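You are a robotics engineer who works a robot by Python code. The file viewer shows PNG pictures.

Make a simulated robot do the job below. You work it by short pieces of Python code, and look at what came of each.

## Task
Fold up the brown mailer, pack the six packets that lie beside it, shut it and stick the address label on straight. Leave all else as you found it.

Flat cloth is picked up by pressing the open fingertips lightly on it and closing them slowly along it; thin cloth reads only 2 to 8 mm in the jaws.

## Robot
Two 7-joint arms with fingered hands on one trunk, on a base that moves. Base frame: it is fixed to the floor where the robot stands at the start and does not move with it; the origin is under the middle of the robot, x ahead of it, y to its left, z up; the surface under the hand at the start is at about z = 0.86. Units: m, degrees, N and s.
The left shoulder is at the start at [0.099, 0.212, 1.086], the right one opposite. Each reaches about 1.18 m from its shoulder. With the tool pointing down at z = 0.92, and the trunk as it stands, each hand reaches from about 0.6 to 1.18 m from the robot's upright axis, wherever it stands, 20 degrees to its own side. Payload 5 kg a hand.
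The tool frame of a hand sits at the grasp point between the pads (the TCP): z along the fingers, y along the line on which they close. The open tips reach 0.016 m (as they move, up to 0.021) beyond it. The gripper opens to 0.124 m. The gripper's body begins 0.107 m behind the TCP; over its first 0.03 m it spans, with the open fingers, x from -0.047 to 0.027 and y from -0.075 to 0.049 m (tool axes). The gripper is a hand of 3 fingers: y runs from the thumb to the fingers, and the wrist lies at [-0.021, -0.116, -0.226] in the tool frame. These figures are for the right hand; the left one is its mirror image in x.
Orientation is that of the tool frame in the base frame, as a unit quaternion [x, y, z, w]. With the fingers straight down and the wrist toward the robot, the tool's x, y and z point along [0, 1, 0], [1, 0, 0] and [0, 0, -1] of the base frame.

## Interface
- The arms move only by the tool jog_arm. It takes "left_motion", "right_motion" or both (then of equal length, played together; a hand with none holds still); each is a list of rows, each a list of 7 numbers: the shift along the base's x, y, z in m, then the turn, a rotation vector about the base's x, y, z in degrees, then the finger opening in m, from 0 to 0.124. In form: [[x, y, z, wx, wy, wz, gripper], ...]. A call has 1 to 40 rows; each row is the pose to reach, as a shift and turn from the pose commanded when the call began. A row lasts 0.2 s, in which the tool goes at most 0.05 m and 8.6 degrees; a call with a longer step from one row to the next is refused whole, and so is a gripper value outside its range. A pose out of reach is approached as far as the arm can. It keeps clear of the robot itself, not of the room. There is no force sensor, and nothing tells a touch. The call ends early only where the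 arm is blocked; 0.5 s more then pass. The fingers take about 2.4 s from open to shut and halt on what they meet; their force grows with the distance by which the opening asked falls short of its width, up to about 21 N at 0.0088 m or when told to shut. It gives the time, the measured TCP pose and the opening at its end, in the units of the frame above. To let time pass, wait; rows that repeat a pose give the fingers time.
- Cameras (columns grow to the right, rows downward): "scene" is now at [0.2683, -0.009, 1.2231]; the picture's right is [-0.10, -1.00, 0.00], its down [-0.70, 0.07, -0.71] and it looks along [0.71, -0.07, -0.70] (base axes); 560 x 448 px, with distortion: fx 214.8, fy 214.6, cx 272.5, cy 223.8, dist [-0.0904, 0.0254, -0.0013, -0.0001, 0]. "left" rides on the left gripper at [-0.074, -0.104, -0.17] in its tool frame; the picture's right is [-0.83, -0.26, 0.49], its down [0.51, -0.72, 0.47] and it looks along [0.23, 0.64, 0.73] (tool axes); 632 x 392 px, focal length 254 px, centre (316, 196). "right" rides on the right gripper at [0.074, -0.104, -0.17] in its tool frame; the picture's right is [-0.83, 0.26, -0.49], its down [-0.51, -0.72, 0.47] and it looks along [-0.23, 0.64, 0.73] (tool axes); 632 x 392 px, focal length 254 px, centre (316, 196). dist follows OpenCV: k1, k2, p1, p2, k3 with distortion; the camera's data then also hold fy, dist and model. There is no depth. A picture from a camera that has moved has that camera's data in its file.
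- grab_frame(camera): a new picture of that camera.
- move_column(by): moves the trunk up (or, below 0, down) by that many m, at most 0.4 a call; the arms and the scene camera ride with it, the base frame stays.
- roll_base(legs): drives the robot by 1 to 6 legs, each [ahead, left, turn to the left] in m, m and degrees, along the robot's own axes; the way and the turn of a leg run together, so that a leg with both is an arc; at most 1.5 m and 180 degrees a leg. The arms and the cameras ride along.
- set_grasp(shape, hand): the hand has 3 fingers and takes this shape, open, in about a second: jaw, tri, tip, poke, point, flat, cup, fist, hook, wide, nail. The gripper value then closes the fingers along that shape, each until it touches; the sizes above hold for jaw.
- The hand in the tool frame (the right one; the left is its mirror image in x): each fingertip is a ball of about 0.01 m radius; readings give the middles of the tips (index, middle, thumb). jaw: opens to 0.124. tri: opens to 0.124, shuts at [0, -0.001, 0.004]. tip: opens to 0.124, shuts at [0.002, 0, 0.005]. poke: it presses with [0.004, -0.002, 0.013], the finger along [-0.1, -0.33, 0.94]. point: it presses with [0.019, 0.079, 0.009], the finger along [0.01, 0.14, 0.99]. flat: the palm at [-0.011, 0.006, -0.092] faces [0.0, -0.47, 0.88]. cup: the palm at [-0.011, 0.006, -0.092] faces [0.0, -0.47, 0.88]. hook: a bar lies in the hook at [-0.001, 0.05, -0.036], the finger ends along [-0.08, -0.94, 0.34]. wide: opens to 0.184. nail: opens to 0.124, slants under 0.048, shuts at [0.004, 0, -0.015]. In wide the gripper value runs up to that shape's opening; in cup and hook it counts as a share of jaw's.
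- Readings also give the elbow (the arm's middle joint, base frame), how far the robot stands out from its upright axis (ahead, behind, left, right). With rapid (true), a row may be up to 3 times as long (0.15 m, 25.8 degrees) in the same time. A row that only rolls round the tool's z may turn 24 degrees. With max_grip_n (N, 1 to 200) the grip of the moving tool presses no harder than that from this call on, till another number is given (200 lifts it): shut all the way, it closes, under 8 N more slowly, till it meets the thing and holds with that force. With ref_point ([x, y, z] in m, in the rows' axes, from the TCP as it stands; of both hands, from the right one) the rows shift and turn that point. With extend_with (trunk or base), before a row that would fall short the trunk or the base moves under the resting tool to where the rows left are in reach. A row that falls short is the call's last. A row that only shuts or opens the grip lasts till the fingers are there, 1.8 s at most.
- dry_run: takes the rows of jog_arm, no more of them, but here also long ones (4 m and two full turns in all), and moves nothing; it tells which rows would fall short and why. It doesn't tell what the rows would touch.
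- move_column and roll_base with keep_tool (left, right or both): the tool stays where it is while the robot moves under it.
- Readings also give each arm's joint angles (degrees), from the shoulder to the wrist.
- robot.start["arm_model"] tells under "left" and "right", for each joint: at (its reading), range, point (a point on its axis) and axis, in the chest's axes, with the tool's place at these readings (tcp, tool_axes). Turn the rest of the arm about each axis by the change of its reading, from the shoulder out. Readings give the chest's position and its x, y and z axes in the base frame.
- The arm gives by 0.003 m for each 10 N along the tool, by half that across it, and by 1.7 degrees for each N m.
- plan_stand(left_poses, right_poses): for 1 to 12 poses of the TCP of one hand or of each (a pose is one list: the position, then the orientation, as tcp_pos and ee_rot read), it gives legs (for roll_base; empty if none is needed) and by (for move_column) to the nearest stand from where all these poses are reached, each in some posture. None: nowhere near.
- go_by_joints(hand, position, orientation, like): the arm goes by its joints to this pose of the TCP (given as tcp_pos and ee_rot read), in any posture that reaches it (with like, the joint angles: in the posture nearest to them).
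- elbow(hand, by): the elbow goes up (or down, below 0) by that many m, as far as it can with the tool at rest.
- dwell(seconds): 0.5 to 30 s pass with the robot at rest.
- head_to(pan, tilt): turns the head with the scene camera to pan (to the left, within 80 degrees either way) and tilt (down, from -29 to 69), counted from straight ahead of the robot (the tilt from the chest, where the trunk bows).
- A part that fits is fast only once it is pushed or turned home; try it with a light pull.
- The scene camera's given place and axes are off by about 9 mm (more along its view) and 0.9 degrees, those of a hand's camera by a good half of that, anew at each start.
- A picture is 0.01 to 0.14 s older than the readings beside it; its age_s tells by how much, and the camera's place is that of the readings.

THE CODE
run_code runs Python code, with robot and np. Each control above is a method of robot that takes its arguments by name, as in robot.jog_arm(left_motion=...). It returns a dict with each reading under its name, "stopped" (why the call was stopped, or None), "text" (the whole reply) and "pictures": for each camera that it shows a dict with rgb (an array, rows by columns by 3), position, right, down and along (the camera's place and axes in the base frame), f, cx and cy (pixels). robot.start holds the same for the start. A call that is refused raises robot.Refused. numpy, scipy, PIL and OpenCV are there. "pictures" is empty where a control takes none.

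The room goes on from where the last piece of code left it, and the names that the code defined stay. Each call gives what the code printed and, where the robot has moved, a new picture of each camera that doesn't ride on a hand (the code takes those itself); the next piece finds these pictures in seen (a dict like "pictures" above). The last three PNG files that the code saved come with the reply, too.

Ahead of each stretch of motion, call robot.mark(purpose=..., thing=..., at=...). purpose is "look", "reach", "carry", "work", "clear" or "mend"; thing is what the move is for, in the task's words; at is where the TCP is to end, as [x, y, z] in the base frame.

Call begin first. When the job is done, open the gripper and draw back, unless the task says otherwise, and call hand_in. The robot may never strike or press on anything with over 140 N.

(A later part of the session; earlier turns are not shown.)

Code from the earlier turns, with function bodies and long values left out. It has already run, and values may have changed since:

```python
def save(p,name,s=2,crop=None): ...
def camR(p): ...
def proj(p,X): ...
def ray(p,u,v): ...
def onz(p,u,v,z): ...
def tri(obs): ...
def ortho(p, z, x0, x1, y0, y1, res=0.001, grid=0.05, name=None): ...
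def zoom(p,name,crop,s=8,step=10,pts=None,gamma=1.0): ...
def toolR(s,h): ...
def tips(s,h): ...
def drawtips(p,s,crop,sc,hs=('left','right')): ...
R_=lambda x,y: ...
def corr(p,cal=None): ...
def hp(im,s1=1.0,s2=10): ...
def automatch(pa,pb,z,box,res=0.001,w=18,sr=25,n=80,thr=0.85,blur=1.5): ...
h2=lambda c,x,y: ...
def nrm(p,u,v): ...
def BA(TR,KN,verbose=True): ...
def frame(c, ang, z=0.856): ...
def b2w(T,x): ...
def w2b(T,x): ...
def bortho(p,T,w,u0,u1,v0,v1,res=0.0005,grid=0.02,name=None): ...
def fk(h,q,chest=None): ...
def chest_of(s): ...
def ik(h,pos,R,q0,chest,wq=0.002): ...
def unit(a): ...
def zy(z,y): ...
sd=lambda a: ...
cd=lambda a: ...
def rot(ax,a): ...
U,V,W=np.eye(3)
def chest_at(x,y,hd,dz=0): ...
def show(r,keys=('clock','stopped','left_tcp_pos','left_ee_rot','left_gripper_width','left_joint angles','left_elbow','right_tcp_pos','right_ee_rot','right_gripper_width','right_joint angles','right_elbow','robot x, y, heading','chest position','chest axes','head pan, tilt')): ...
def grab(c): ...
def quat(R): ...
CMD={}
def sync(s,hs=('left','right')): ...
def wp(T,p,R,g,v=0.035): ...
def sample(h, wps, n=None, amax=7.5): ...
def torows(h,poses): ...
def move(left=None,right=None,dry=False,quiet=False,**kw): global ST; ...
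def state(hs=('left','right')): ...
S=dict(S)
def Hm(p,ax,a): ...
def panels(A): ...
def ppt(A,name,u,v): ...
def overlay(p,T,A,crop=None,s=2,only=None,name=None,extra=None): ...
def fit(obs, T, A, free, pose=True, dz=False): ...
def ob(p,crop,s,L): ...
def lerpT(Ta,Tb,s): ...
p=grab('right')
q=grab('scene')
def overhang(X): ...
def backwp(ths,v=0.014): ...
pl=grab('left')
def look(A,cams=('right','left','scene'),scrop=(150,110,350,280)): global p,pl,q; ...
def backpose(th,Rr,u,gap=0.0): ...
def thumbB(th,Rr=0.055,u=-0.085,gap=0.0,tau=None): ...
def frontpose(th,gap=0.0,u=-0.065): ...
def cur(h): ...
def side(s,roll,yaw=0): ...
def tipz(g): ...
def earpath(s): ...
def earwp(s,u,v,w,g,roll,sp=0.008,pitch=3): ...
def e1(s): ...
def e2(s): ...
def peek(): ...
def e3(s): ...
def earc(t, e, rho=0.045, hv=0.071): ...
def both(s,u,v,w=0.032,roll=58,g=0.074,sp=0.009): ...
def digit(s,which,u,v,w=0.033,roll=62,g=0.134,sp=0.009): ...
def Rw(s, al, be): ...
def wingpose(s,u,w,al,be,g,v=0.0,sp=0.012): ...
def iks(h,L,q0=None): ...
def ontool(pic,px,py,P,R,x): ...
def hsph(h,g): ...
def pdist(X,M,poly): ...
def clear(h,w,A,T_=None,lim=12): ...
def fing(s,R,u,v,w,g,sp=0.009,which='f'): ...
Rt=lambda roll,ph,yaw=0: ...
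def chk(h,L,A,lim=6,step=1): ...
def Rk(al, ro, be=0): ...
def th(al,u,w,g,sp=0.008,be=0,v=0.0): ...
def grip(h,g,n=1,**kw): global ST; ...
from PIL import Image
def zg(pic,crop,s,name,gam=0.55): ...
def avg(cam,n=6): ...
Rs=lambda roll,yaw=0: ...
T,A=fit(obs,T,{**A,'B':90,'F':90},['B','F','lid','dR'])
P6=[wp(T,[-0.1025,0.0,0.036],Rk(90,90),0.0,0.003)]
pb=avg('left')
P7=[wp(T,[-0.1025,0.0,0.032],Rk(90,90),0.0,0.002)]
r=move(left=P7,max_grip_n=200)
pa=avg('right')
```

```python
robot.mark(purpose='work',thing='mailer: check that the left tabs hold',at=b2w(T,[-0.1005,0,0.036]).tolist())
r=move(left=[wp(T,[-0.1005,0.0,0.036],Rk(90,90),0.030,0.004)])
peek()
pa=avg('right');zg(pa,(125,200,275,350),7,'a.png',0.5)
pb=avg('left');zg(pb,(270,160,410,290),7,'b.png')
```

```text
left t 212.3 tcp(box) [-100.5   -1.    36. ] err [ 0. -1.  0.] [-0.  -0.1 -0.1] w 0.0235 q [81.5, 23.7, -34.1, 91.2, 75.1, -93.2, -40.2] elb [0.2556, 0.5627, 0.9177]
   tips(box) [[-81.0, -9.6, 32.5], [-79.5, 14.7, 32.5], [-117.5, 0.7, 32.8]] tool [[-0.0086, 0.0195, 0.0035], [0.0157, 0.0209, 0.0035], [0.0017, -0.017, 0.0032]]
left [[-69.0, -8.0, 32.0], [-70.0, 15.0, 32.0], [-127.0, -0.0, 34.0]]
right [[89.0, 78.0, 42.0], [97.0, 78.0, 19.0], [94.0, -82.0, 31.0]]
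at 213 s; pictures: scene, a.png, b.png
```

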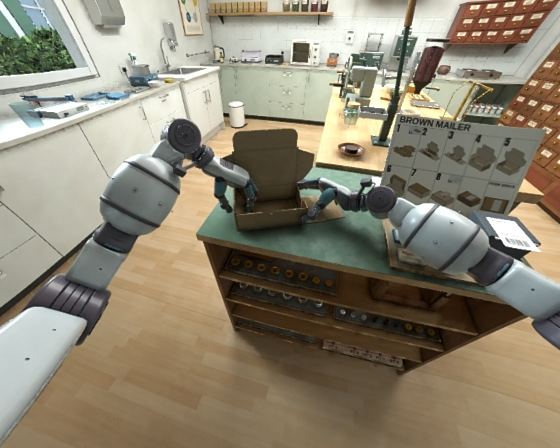

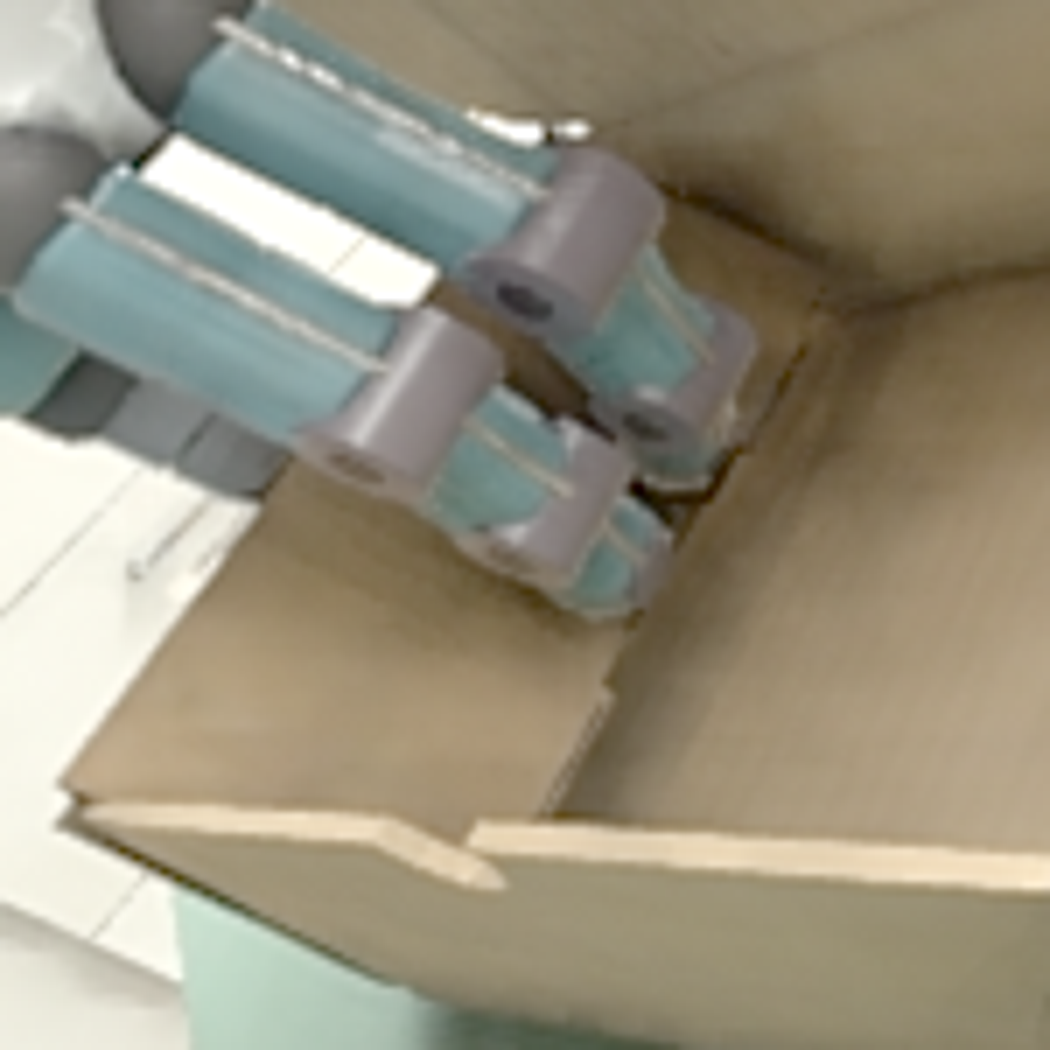

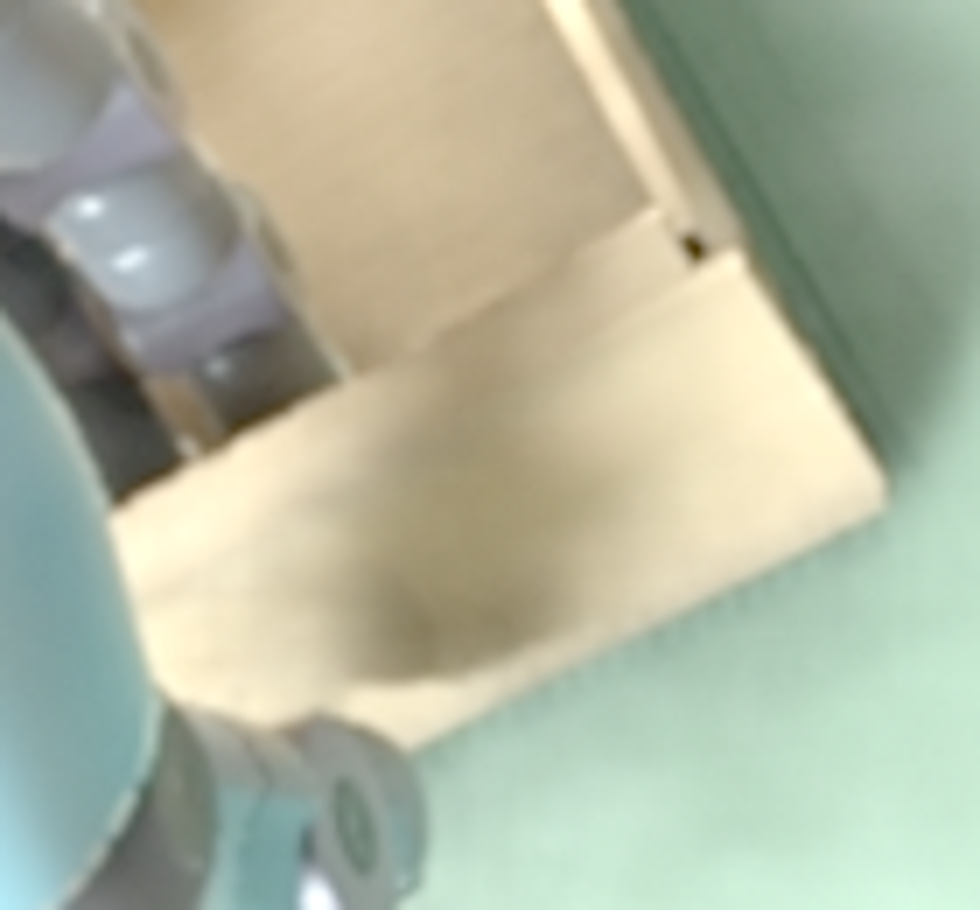

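```python
pa0=pa
def pin(al,u,w,g,sp=0.004): 
    R=Rk(al,90);return wp(T,np.array([u,0.0,w])-R@[0,0,0.003],R,g,sp)
robot.mark(purpose='work',thing='mailer: press the left wall tabs home',at=b2w(T,[-0.1005,0,0.028]).tolist())
move(left=[pin(66,-0.1005,0.030,0.028)],quiet=True)
grip('left',0.0)
peek()
pa1=avg('right');zg(pa1,(175,225,255,325),11,'a.png',0.5)
r=move(left=[pin(84,-0.1005,0.0275,0.0,0.001),pin(100,-0.1005,0.026,0.0,0.001)])
print([k for k in r if k not in S])
pa2=avg('right');zg(pa2,(175,225,255,325),11,'b.png',0.5)
```

```text
left t 215.7 tcp(box) [-102.3   -1.1   31.9] err [-0.6 -1.1 -0.8] [-0.1  0.3 -0.1] w 0.0192 q [71.1, 23.5, -22.0, 90.6, 87.7, -83.2, -50.9] elb [0.2045, 0.5501, 0.8645]
   tips(box) [[-87.6, -9.4, 34.5], [-85.8, 14.3, 35.0], [-114.2, -1.0, 24.8]] tool [[-0.0083, 0.0145, 0.0036], [0.0154, 0.0164, 0.0038], [0.0001, -0.0137, 0.0017]]
left [[-88.0, -10.0, 35.0], [-87.0, 14.0, 37.0], [-113.0, -2.0, 26.0]]
right [[89.0, 78.0, 42.0], [97.0, 78.0, 19.0], [94.0, -82.0, 31.0]]
left t 217.6 tcp(box) [-100.   -2.   29.] err [-0.1 -2.   0. ] [-0.3 -0.2  0.1] w 0.0115 q [85.2, 22.6, -39.7, 90.0, 70.4, -97.7, -37.2] elb [0.2759, 0.5556, 0.9385]
   tips(box) [[-90.7, -10.7, 24.9], [-88.8, 12.3, 24.7], [-114.3, -3.3, 27.9]] tool [[-0.0087, 0.0099, 0.0025], [0.0143, 0.0118, 0.0023], [-0.0012, -0.0139, 0.0035]]
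[]
at 218 s; pictures: scene, a.png, b.png
```

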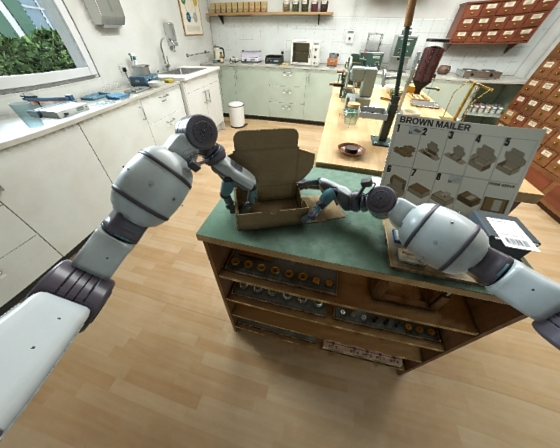

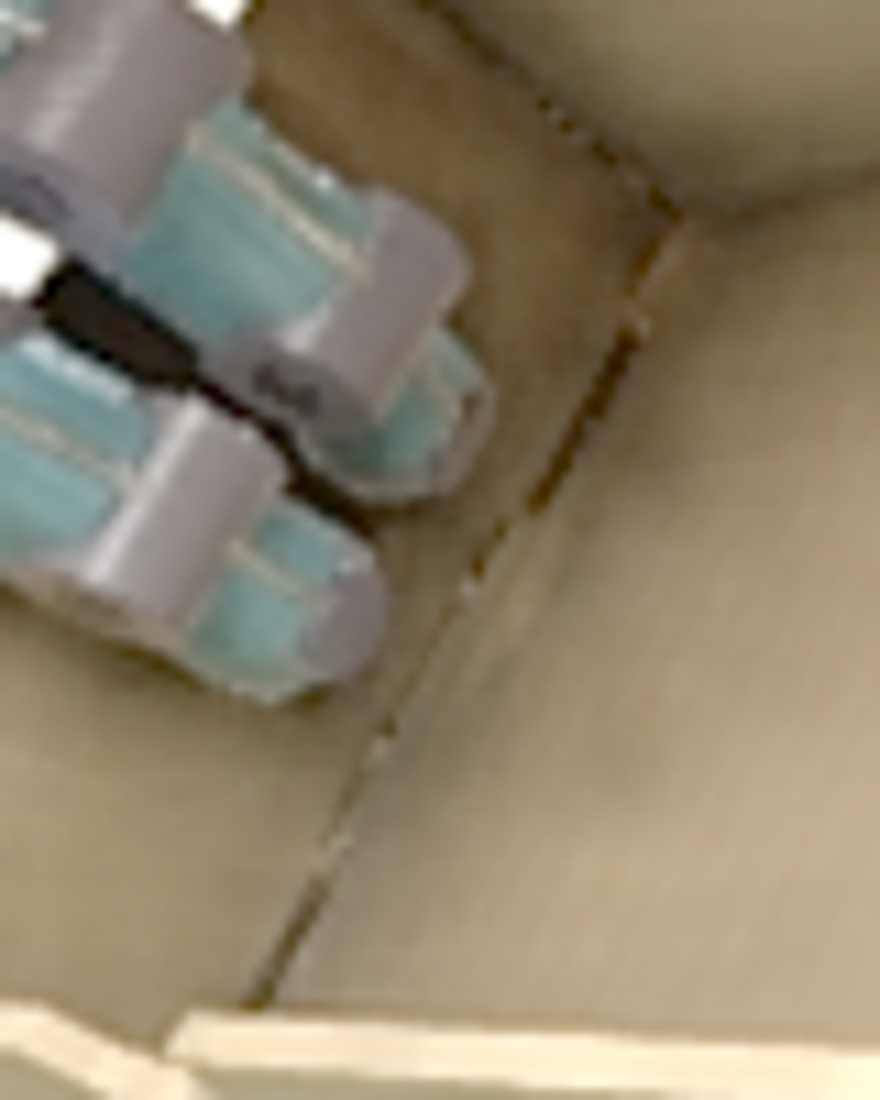

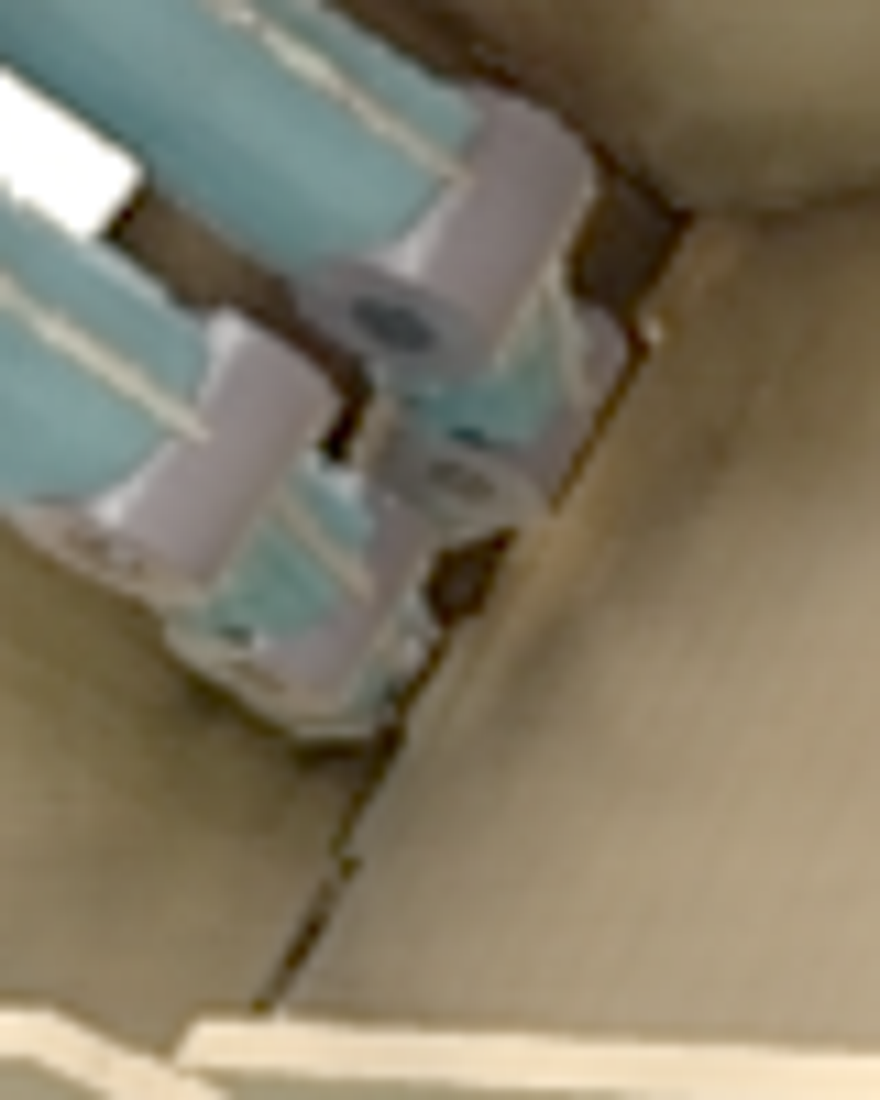

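```python
robot.mark(purpose='work',thing='mailer: check that the left tabs hold',at=b2w(T,[-0.1005,0,0.03]).tolist())
r=move(left=[pin(92,-0.1005,0.030,0.020)])
peek()
pa=avg('right');zg(pa,(125,200,275,350),7,'a.png',0.5)
```

```text
left t 219.4 tcp(box) [-99.6  -0.4  33.9] err [ 0.8 -0.4  0.9] [-0.1 -0.  -0.1] w 0.0229 q [82.3, 23.5, -35.5, 90.9, 74.0, -93.9, -39.4] elb [0.2602, 0.563, 0.9227]
   tips(box) [[-79.7, -8.4, 27.5], [-78.5, 15.4, 28.4], [-119.4, -0.7, 31.6]] tool [[-0.008, 0.0201, 0.0057], [0.0158, 0.0212, 0.0047], [-0.0004, -0.0197, 0.003]]
left [[-81.0, -9.0, 28.0], [-79.0, 14.0, 29.0], [-120.0, -1.0, 31.0]]
right [[88.0, 77.0, 42.0], [97.0, 78.0, 19.0], [94.0, -82.0, 31.0]]
at 219 s; pictures: scene, a.png
```

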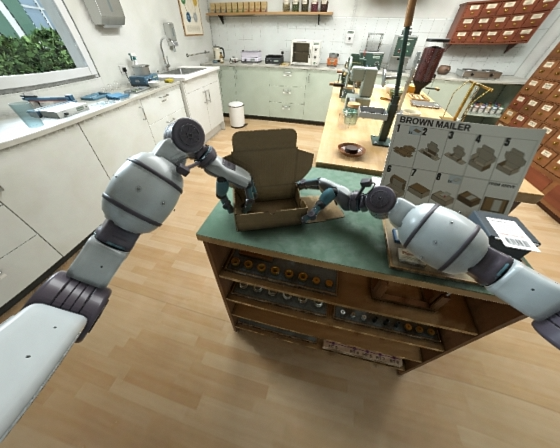

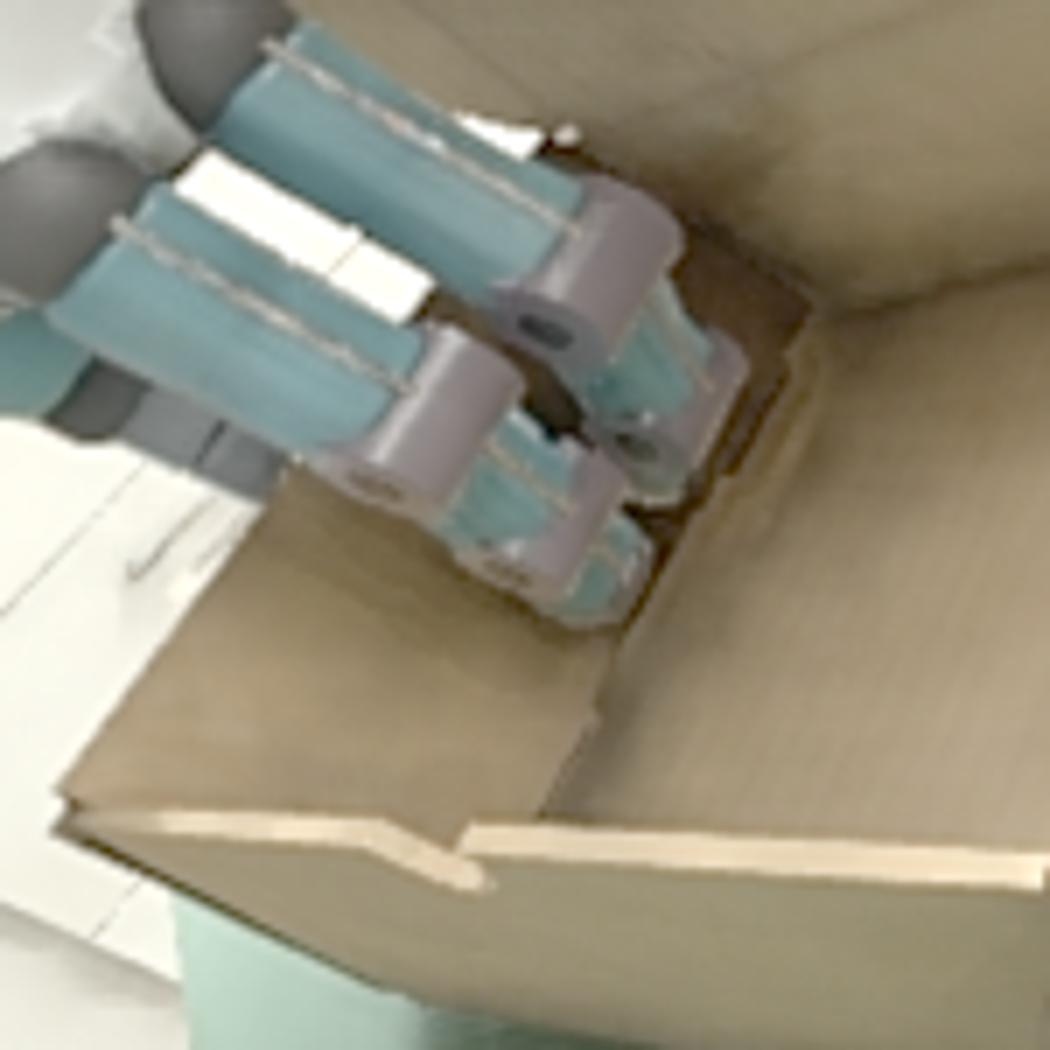

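```python
from scipy.ndimage import map_coordinates
ref=corr(pa1)
print((w2b(T,ref['position'])*1000).round())
def prof(pic,u,v,ws):
    P=np.array([proj(ref,b2w(T,np.array([u,v,w])/1000)) for w in ws]);g=pic['rgb'].mean(2)
    return map_coordinates(g,[P[:,1],P[:,0]],order=3)
ws=np.arange(55,80,0.1)
for nm,pic in (('open1',pa0),('a66',pa1),('a100',pa2),('open2',pa)):
    out=[]
    for vs in ((-58,-48),(-48,-38),(-38,-30)):
        pr=np.mean([prof(pic,-98,v,ws) for v in np.linspace(*vs,12)],0);lo,hi=pr[:30].mean(),pr[-30:].mean();out.append(round(ws[np.argmax(pr>(lo+hi)/2)],1))
    print(nm,out)
ims=[]
for pic in (pa1,pa2,pa):
    uu,ww=np.meshgrid(np.arange(-80,75,0.125),np.arange(80,-12,-0.25))
    X=np.stack([np.full_like(uu,-98),uu,ww],-1).reshape(-1,3)/1000
    P=np.array(proj(ref,b2w(T,X)));im=np.stack([map_coordinates(pic['rgb'][...,c],[P[:,1],P[:,0]],order=3) for c in range(3)],-1).reshape(*uu.shape,3)
    ims.append(im)
im=np.vstack(ims);im=((im/200).clip(0,1)**0.5*255).astype('uint8');Image.fromarray(im).save('a.png')
```

```text
[ 223. -108.  162.]
open1 [np.float64(70.8), np.float64(70.8), np.float64(70.5)]
a66 [np.float64(71.3), np.float64(71.2), np.float64(71.1)]
a100 [np.float64(69.2), np.float64(69.2), np.float64(69.0)]
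open2 [np.float64(70.6), np.float64(70.5), np.float64(70.3)]
at 219 s; pictures: a.png
```

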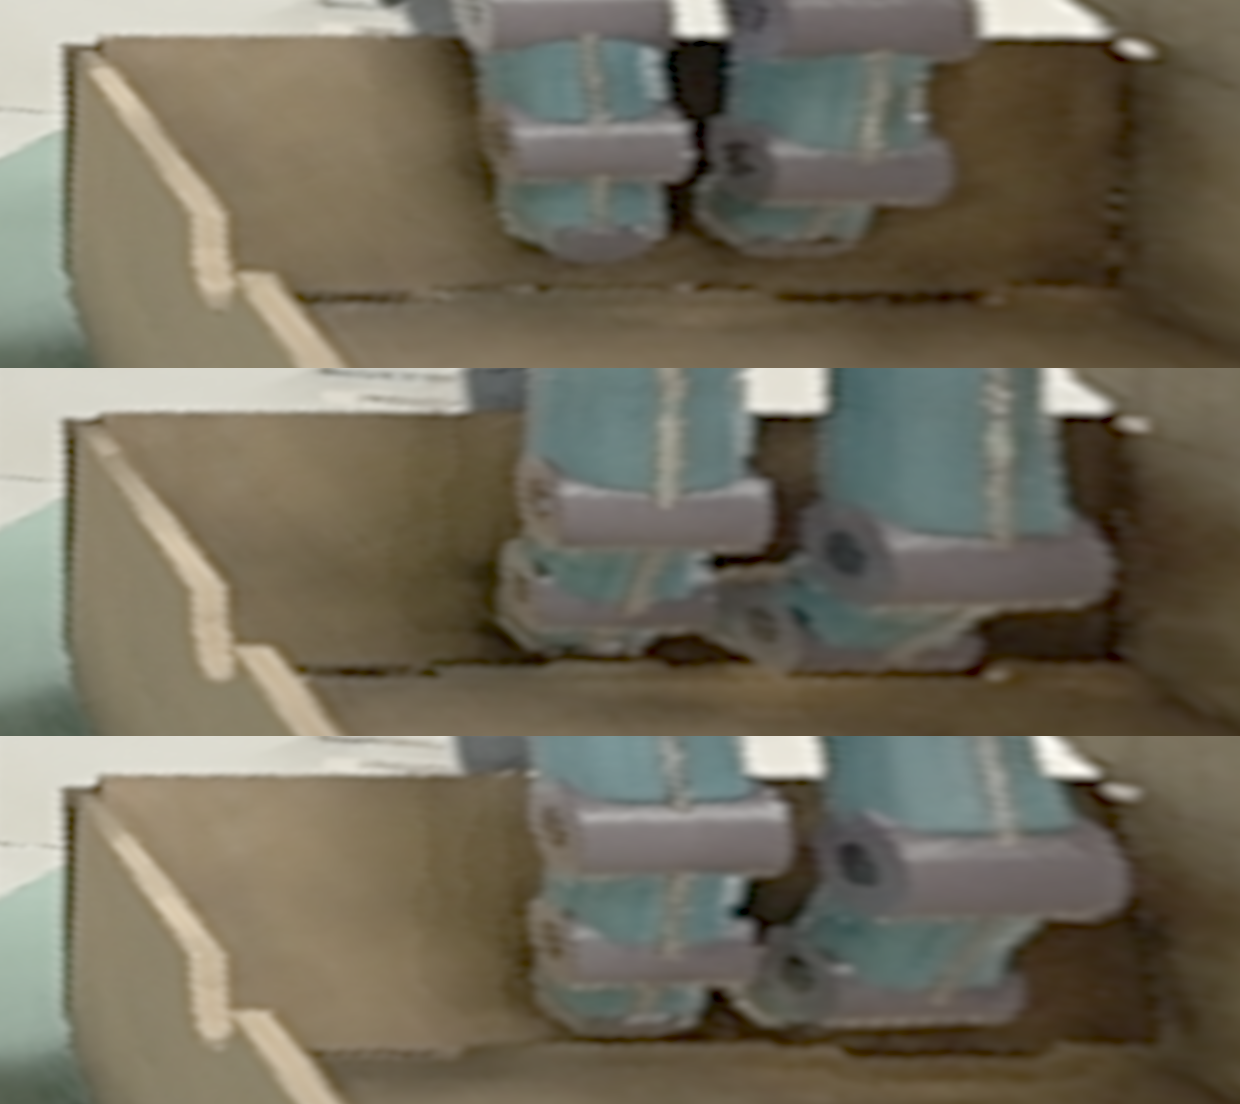

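```python
look({**A,'sL':55,'iL':105})
def hh(wl,wr):
    n1,C1,r1=hsph('left',wl[2]);n2,C2,r2=hsph('right',wr[2]);X1=wl[0]+C1@wl[1].T;X2=wr[0]+C2@wr[1].T
    d=np.linalg.norm(X1[:,None]-X2[None],axis=2)-r1[:,None]-r2[None];i,j=np.unravel_index(d.argmin(),d.shape);return n1[i],n2[j],round(d.min()*1000)
def tipat(h,R,P,g,which='midtip',sp=0.012):
    nm,C,r=hsph(h,g);return wp(T,np.array(P)-R@C[nm.index(which)],R,g,sp)
wl=pin(70,-0.1005,0.030,0.008)
Af={**A,'B':90,'lid':0,'F':90,'sL':70,'iL':110,'eBL':90,'eFL':90}
for roll,yaw in ((40,25),(40,35),(30,35),(45,40),(35,50)):
    w=tipat('right',rot(W,-yaw)@Rs(roll),[-0.100,-0.045,0.076],0.03)
    print(roll,yaw,hh(wl,w),clear('right',w,Af));iks('right',[w])
```

```text
40 25 ('idx0', 'idx1', -1) {'eFL': ('midtip', 5), 'oL': ('midtip', 2), 'sL': ('midtip', -3), 'iL': ('midtip', -3)}
[ 73.  26. -48. 126.  18. -87.  96.] 0.0 0.0 elb [ 0.45 -0.2   0.87] wrist(box) [ -35. -199.  212.]
40 35 ('idx0', 'idx1', 2) {'eFL': ('midtip', 5), 'oL': ('midtip', 2), 'sL': ('midtip', -3), 'iL': ('midtip', -3)}
[ 74.  22. -50. 126.  10. -96. 103.] 0.0 0.0 elb [ 0.45 -0.17  0.86] wrist(box) [ -63. -208.  212.]
30 35 ('idx0', 'idx1', -3) {'eFL': ('midtip', 5), 'oL': ('midtip', 2), 'sL': ('midtip', -3), 'iL': ('midtip', -3)}
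[  92.   26.  -66.  123.   23. -101.  113.] 0.0 0.0 elb [ 0.52 -0.17  0.98] wrist(box) [ -84. -193.  231.]
45 40 ('idx0', 'idx1', 4) {'eFL': ('midtip', 5), 'oL': ('midtip', 2), 'sL': ('midtip', -3), 'iL': ('midtip', -3)}
[ 69.  19. -48. 127.   2. -95. 104.] 0.0 0.0 elb [ 0.42 -0.15  0.83] wrist(box) [ -68. -217.  200.]
35 50 ('idx0', 'idx1', 2) {'eFL': ('midtip', 5), 'oL': ('midtip', 2), 'sL': ('midtip', -3), 'iL': ('midtip', -3)}
[ 112.   26.  -89.  121.   31. -102.  146.] 0.0 0.0 elb [ 0.57 -0.15  1.11] wrist(box) [-114. -202.  222.]
at 219 s; pictures: a.png, b.png, c.png
```

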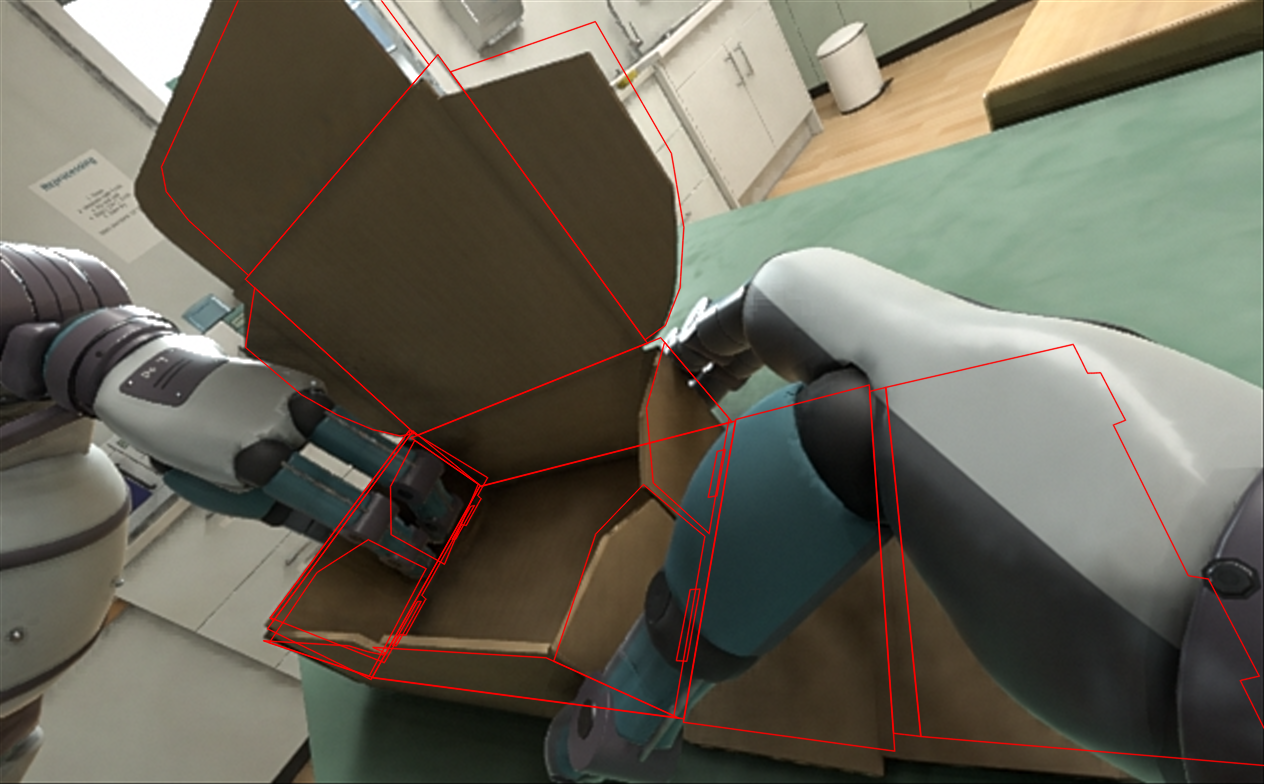

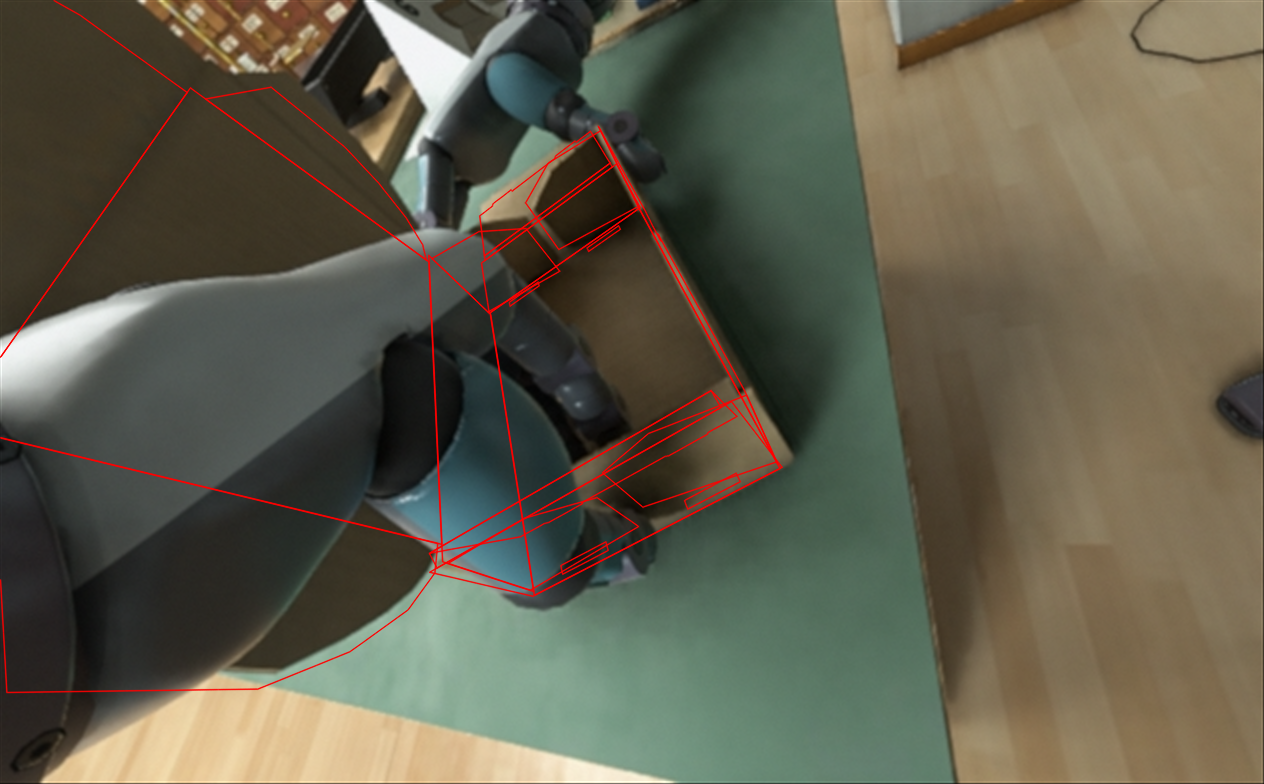

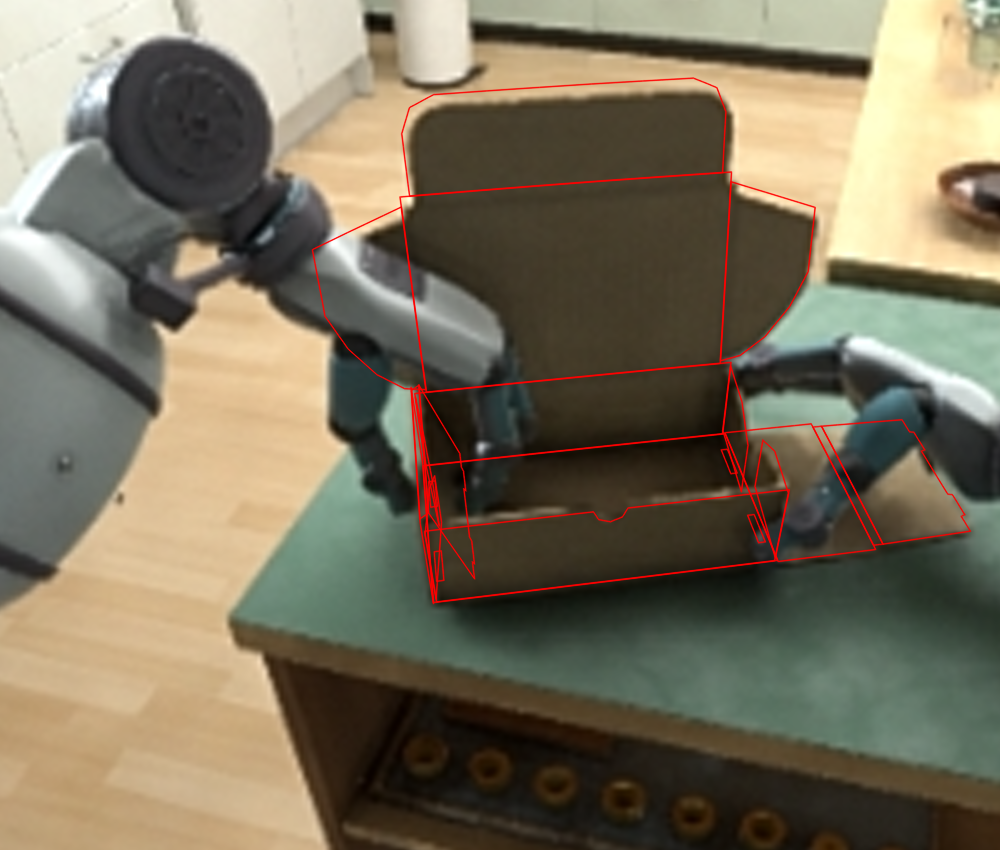

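```python
obs=ob(p,(0,0),2,[(265,635,'F',-106,-131),(550,651,'F',106,-131),(655,345,'B',106,131),(884,775,'oR',173,-68),(371,684,'base',-108,-67),(641,458,'base',40,67)][:5])
obs+=ob(q,(150,110),5,[(438,602,'base',-108,-67),(784,485,'F',106,-131),(428,521,'F',-106,-131),(727,362,'B',106,131)])
obs+=ob(pl,(0,0),2,[(793,459,'base',-108,-67),(601,124,'F',106,-131),(750,388,'F',-106,-131),(482,215,'iR',241,62)])
T2,A2=fit(obs,T,{**A,'B':92,'F':90},['B','F'])
Tk=T;T=T2;state()
wl=fing(-1,Rk(72,90),0.119,0.017,0.026,0.008,0.004,'t')
for roll,yaw,g in ((40,20,0.03),(45,25,0.03),(50,25,0.03),(50,25,0.05)):
    w=tipat('right',rot(W,-yaw)@Rs(roll),[-0.102,-0.043,0.076],g)
    print(roll,yaw,hh(wl,w),clear('right',w,Af));iks('right',[w])
print(clear('left',wl,Af,lim=20));T=Tk
```

```text
pose [694.7 246.5  22.7 859.5] {'B': 94.2, 'F': 90.1} res [-1.0, 2.0, -1.7, 0.3, 0.8, -0.0, 5.8, -0.7, -2.9, 2.2, -0.9, 1.4, 0.8, 0.5, -0.8, 1.7, 0.9, 0.8, -0.4, 1.2, -2.6, 1.3, -3.7, 1.3, 0.6, -1.2]
left t 219.4 tcp(box) [-99.2   5.6  33.9] err [ 0.8 -0.4  0.9] [-0.1  0.  -0.1] w 0.0229 q [82.3, 23.5, -35.5, 90.9, 74.0, -93.9, -39.4] elb [0.2602, 0.563, 0.9227]
   tips(box) [[-79.4, -2.5, 27.5], [-78.1, 21.3, 28.4], [-119.0, 5.3, 31.6]] tool [[-0.008, 0.0201, 0.0057], [0.0158, 0.0212, 0.0047], [-0.0004, -0.0197, 0.003]]
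right t 219.4 tcp(box) [92.1  7.3 31.5] err [1.4 0.4 0.5] [-0.3  0.4  0. ] w 0.1378 q [69.7, 53.7, -47.3, 98.8, 108.9, -27.4, 25.2] elb [0.4052, -0.4047, 0.9577]
   tips(box) [[89.9, 83.6, 40.9], [98.0, 83.3, 18.4], [93.9, -76.9, 30.4]] tool [[0.008, 0.0765, 0.0006], [-0.0159, 0.0756, 0.0018], [0.0, -0.0842, -0.0037]]
40 20 ('idx0', 'idx1', 13) {'eFL': ('midtip', 5), 'oL': ('midtip', 1), 'sL': ('midtip', -3), 'iL': ('midtip', -3)}
[ 73.  28. -47. 126.  23. -83.  92.] 0.0 0.0 elb [ 0.45 -0.21  0.88] wrist(box) [ -24. -190.  212.]
45 25 ('idx0', 'idx1', 17) {'eFL': ('midtip', 5), 'oL': ('midtip', 1), 'sL': ('midtip', -3), 'iL': ('midtip', -3)}
[ 68.  25. -43. 128.  16. -83.  94.] 0.0 0.0 elb [ 0.42 -0.2   0.84] wrist(box) [ -26. -201.  200.]
50 25 ('idx0', 'idx1', 18) {'eFL': ('midtip', 5), 'oL': ('midtip', 1), 'sL': ('midtip', -3), 'iL': ('midtip', -3)}
[ 62.  23. -39. 128.  15. -78.  92.] 0.0 0.0 elb [ 0.39 -0.2   0.81] wrist(box) [ -16. -205.  188.]
50 25 ('idx0', 'idx1', 20) {'eFL': ('midtip', 5), 'oL': ('midtip', 1), 'sL': ('midtip', -3), 'iL': ('midtip', -3)}
[ 61.  23. -39. 129.  14. -79.  92.] 0.0 0.0 elb [ 0.38 -0.2   0.81] wrist(box) [ -21. -215.  188.]
{'base': ('thtip', 18), 'eFL': ('idxtip', 7), 'eBL': ('thtip', 1), 'oL': ('thtip', -1), 'sL': ('mid1', 6), 'iL': ('idxtip', -2), 'dL': ('palm', 7), 'table': ('thtip', 15)}
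at 219 s; pictures: none, as the robot has not moved
```

```python
T=T2;A={**A2,'lid':-2,'sL':66,'iL':114,'eBL':90,'eFL':90}
def pin(al,u,v,w,g,sp=0.004):
    R=Rk(al,90);return wp(T,np.array([u,v,w])-R@[0,0,0.003],R,g,sp)
robot.mark(purpose='work',thing='mailer: pinch the left wall',at=b2w(T,[-0.104,0.013,0.03]).tolist())
move(left=[pin(76,-0.104,0.013,0.029,0.02)],quiet=True)
grip('left',0.0,max_grip_n=8)
Rp=rot(W,-22)@Rs(45)
Q=[wp(T,[0.098,0.006,0.032],Rs(67),0.165,0.004),wp(T,[0.135,0.003,0.033],Rs(66),0.160,0.015),wp(T,[0.14,-0.05,0.045],Rs(62),0.125,0.02),wp(T,[0.125,-0.065,0.10],rot(W,-6)@Rs(55),0.09,0.025),wp(T,[-0.04,-0.07,0.11],rot(W,-20)@Rs(46),0.035,0.03),tipat('right',Rp,[-0.101,-0.043,0.088],0.03,sp=0.015)]
chk('right',Q,A,lim=8);print([hh(CMD['left'],w) for w in Q[-2:]])
move(right=Q,dry=True)
look(A,cams=('left',));pa=avg('right');zg(pa,(125,200,275,350),7,'a.png',0.5)
```

```text
left t 221.8 tcp(box) [-105.3   12.9   31.6] err [-0.6 -0.1 -0.3] [0.3 0.2 0.1] w 0.0166 q [75.7, 24.3, -27.1, 90.2, 82.1, -86.5, -46.8] elb [0.224, 0.5632, 0.8868]
   tips(box) [[-89.7, 5.3, 30.4], [-89.1, 27.3, 32.2], [-120.4, 12.4, 26.0]] tool [[-0.0077, 0.0149, 0.0048], [0.0144, 0.0159, 0.0034], [-0.0005, -0.016, 0.0018]]
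0 [94.  7. 31.] {'F': ('th2', -4), 'eFR': ('th2', -4)}
1 [96.  6. 32.] {'F': ('th2', 3), 'eFR': ('th2', 3)}
[('idx0', 'idxtip', 42), ('idx0', 'idx1', 10)]
23 rows: every row is in reach
right fingertips at the last pose, as now bent (base frame): [[0.667, 0.337, 0.969], [0.668, 0.32, 0.952], [0.507, 0.325, 0.962]]
at 222 s; pictures: scene, b.png, a.png
```

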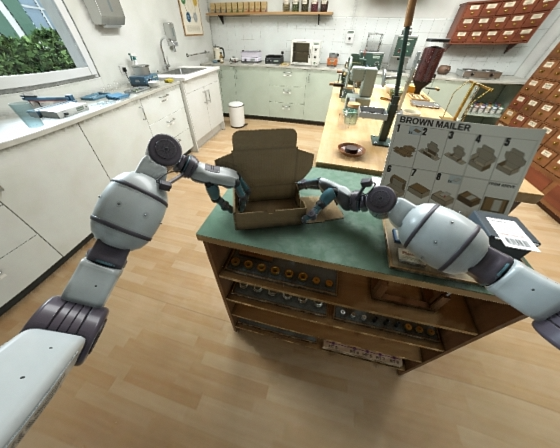

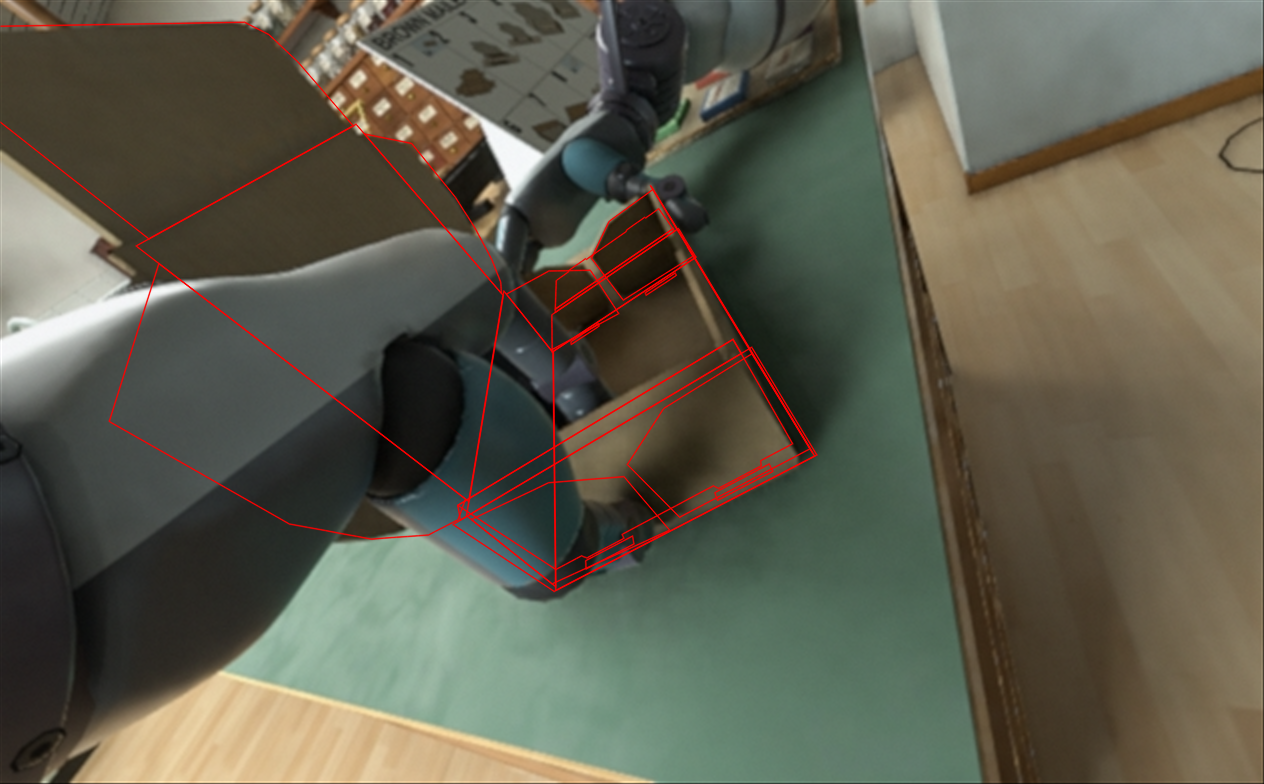

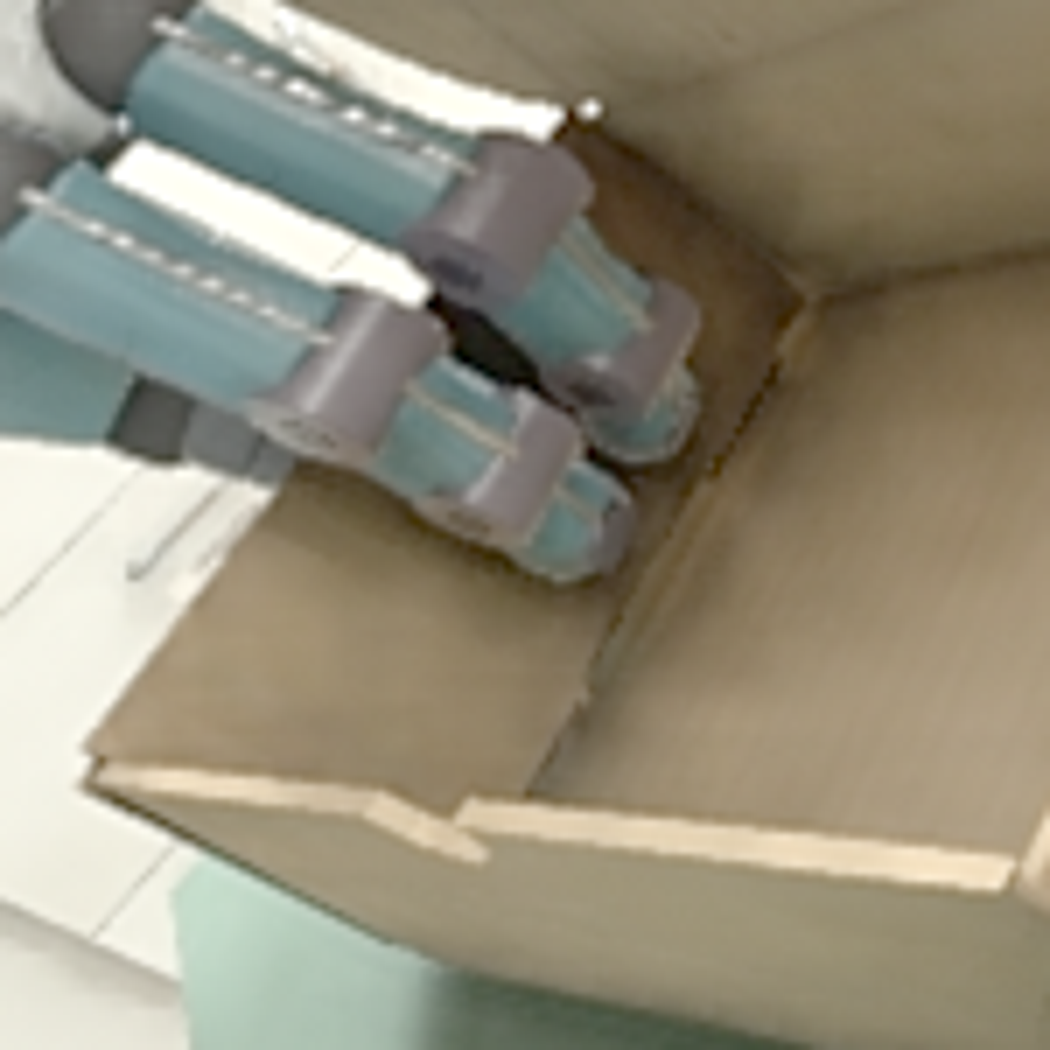

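```python
look(A)
peek()
```

```text
left [[-90.0, 4.0, 32.0], [-88.0, 27.0, 32.0], [-119.0, 12.0, 27.0]]
right [[89.0, 82.0, 42.0], [98.0, 83.0, 19.0], [94.0, -77.0, 31.0]]
at 222 s; pictures: scene, a.png, b.png, c.png
```

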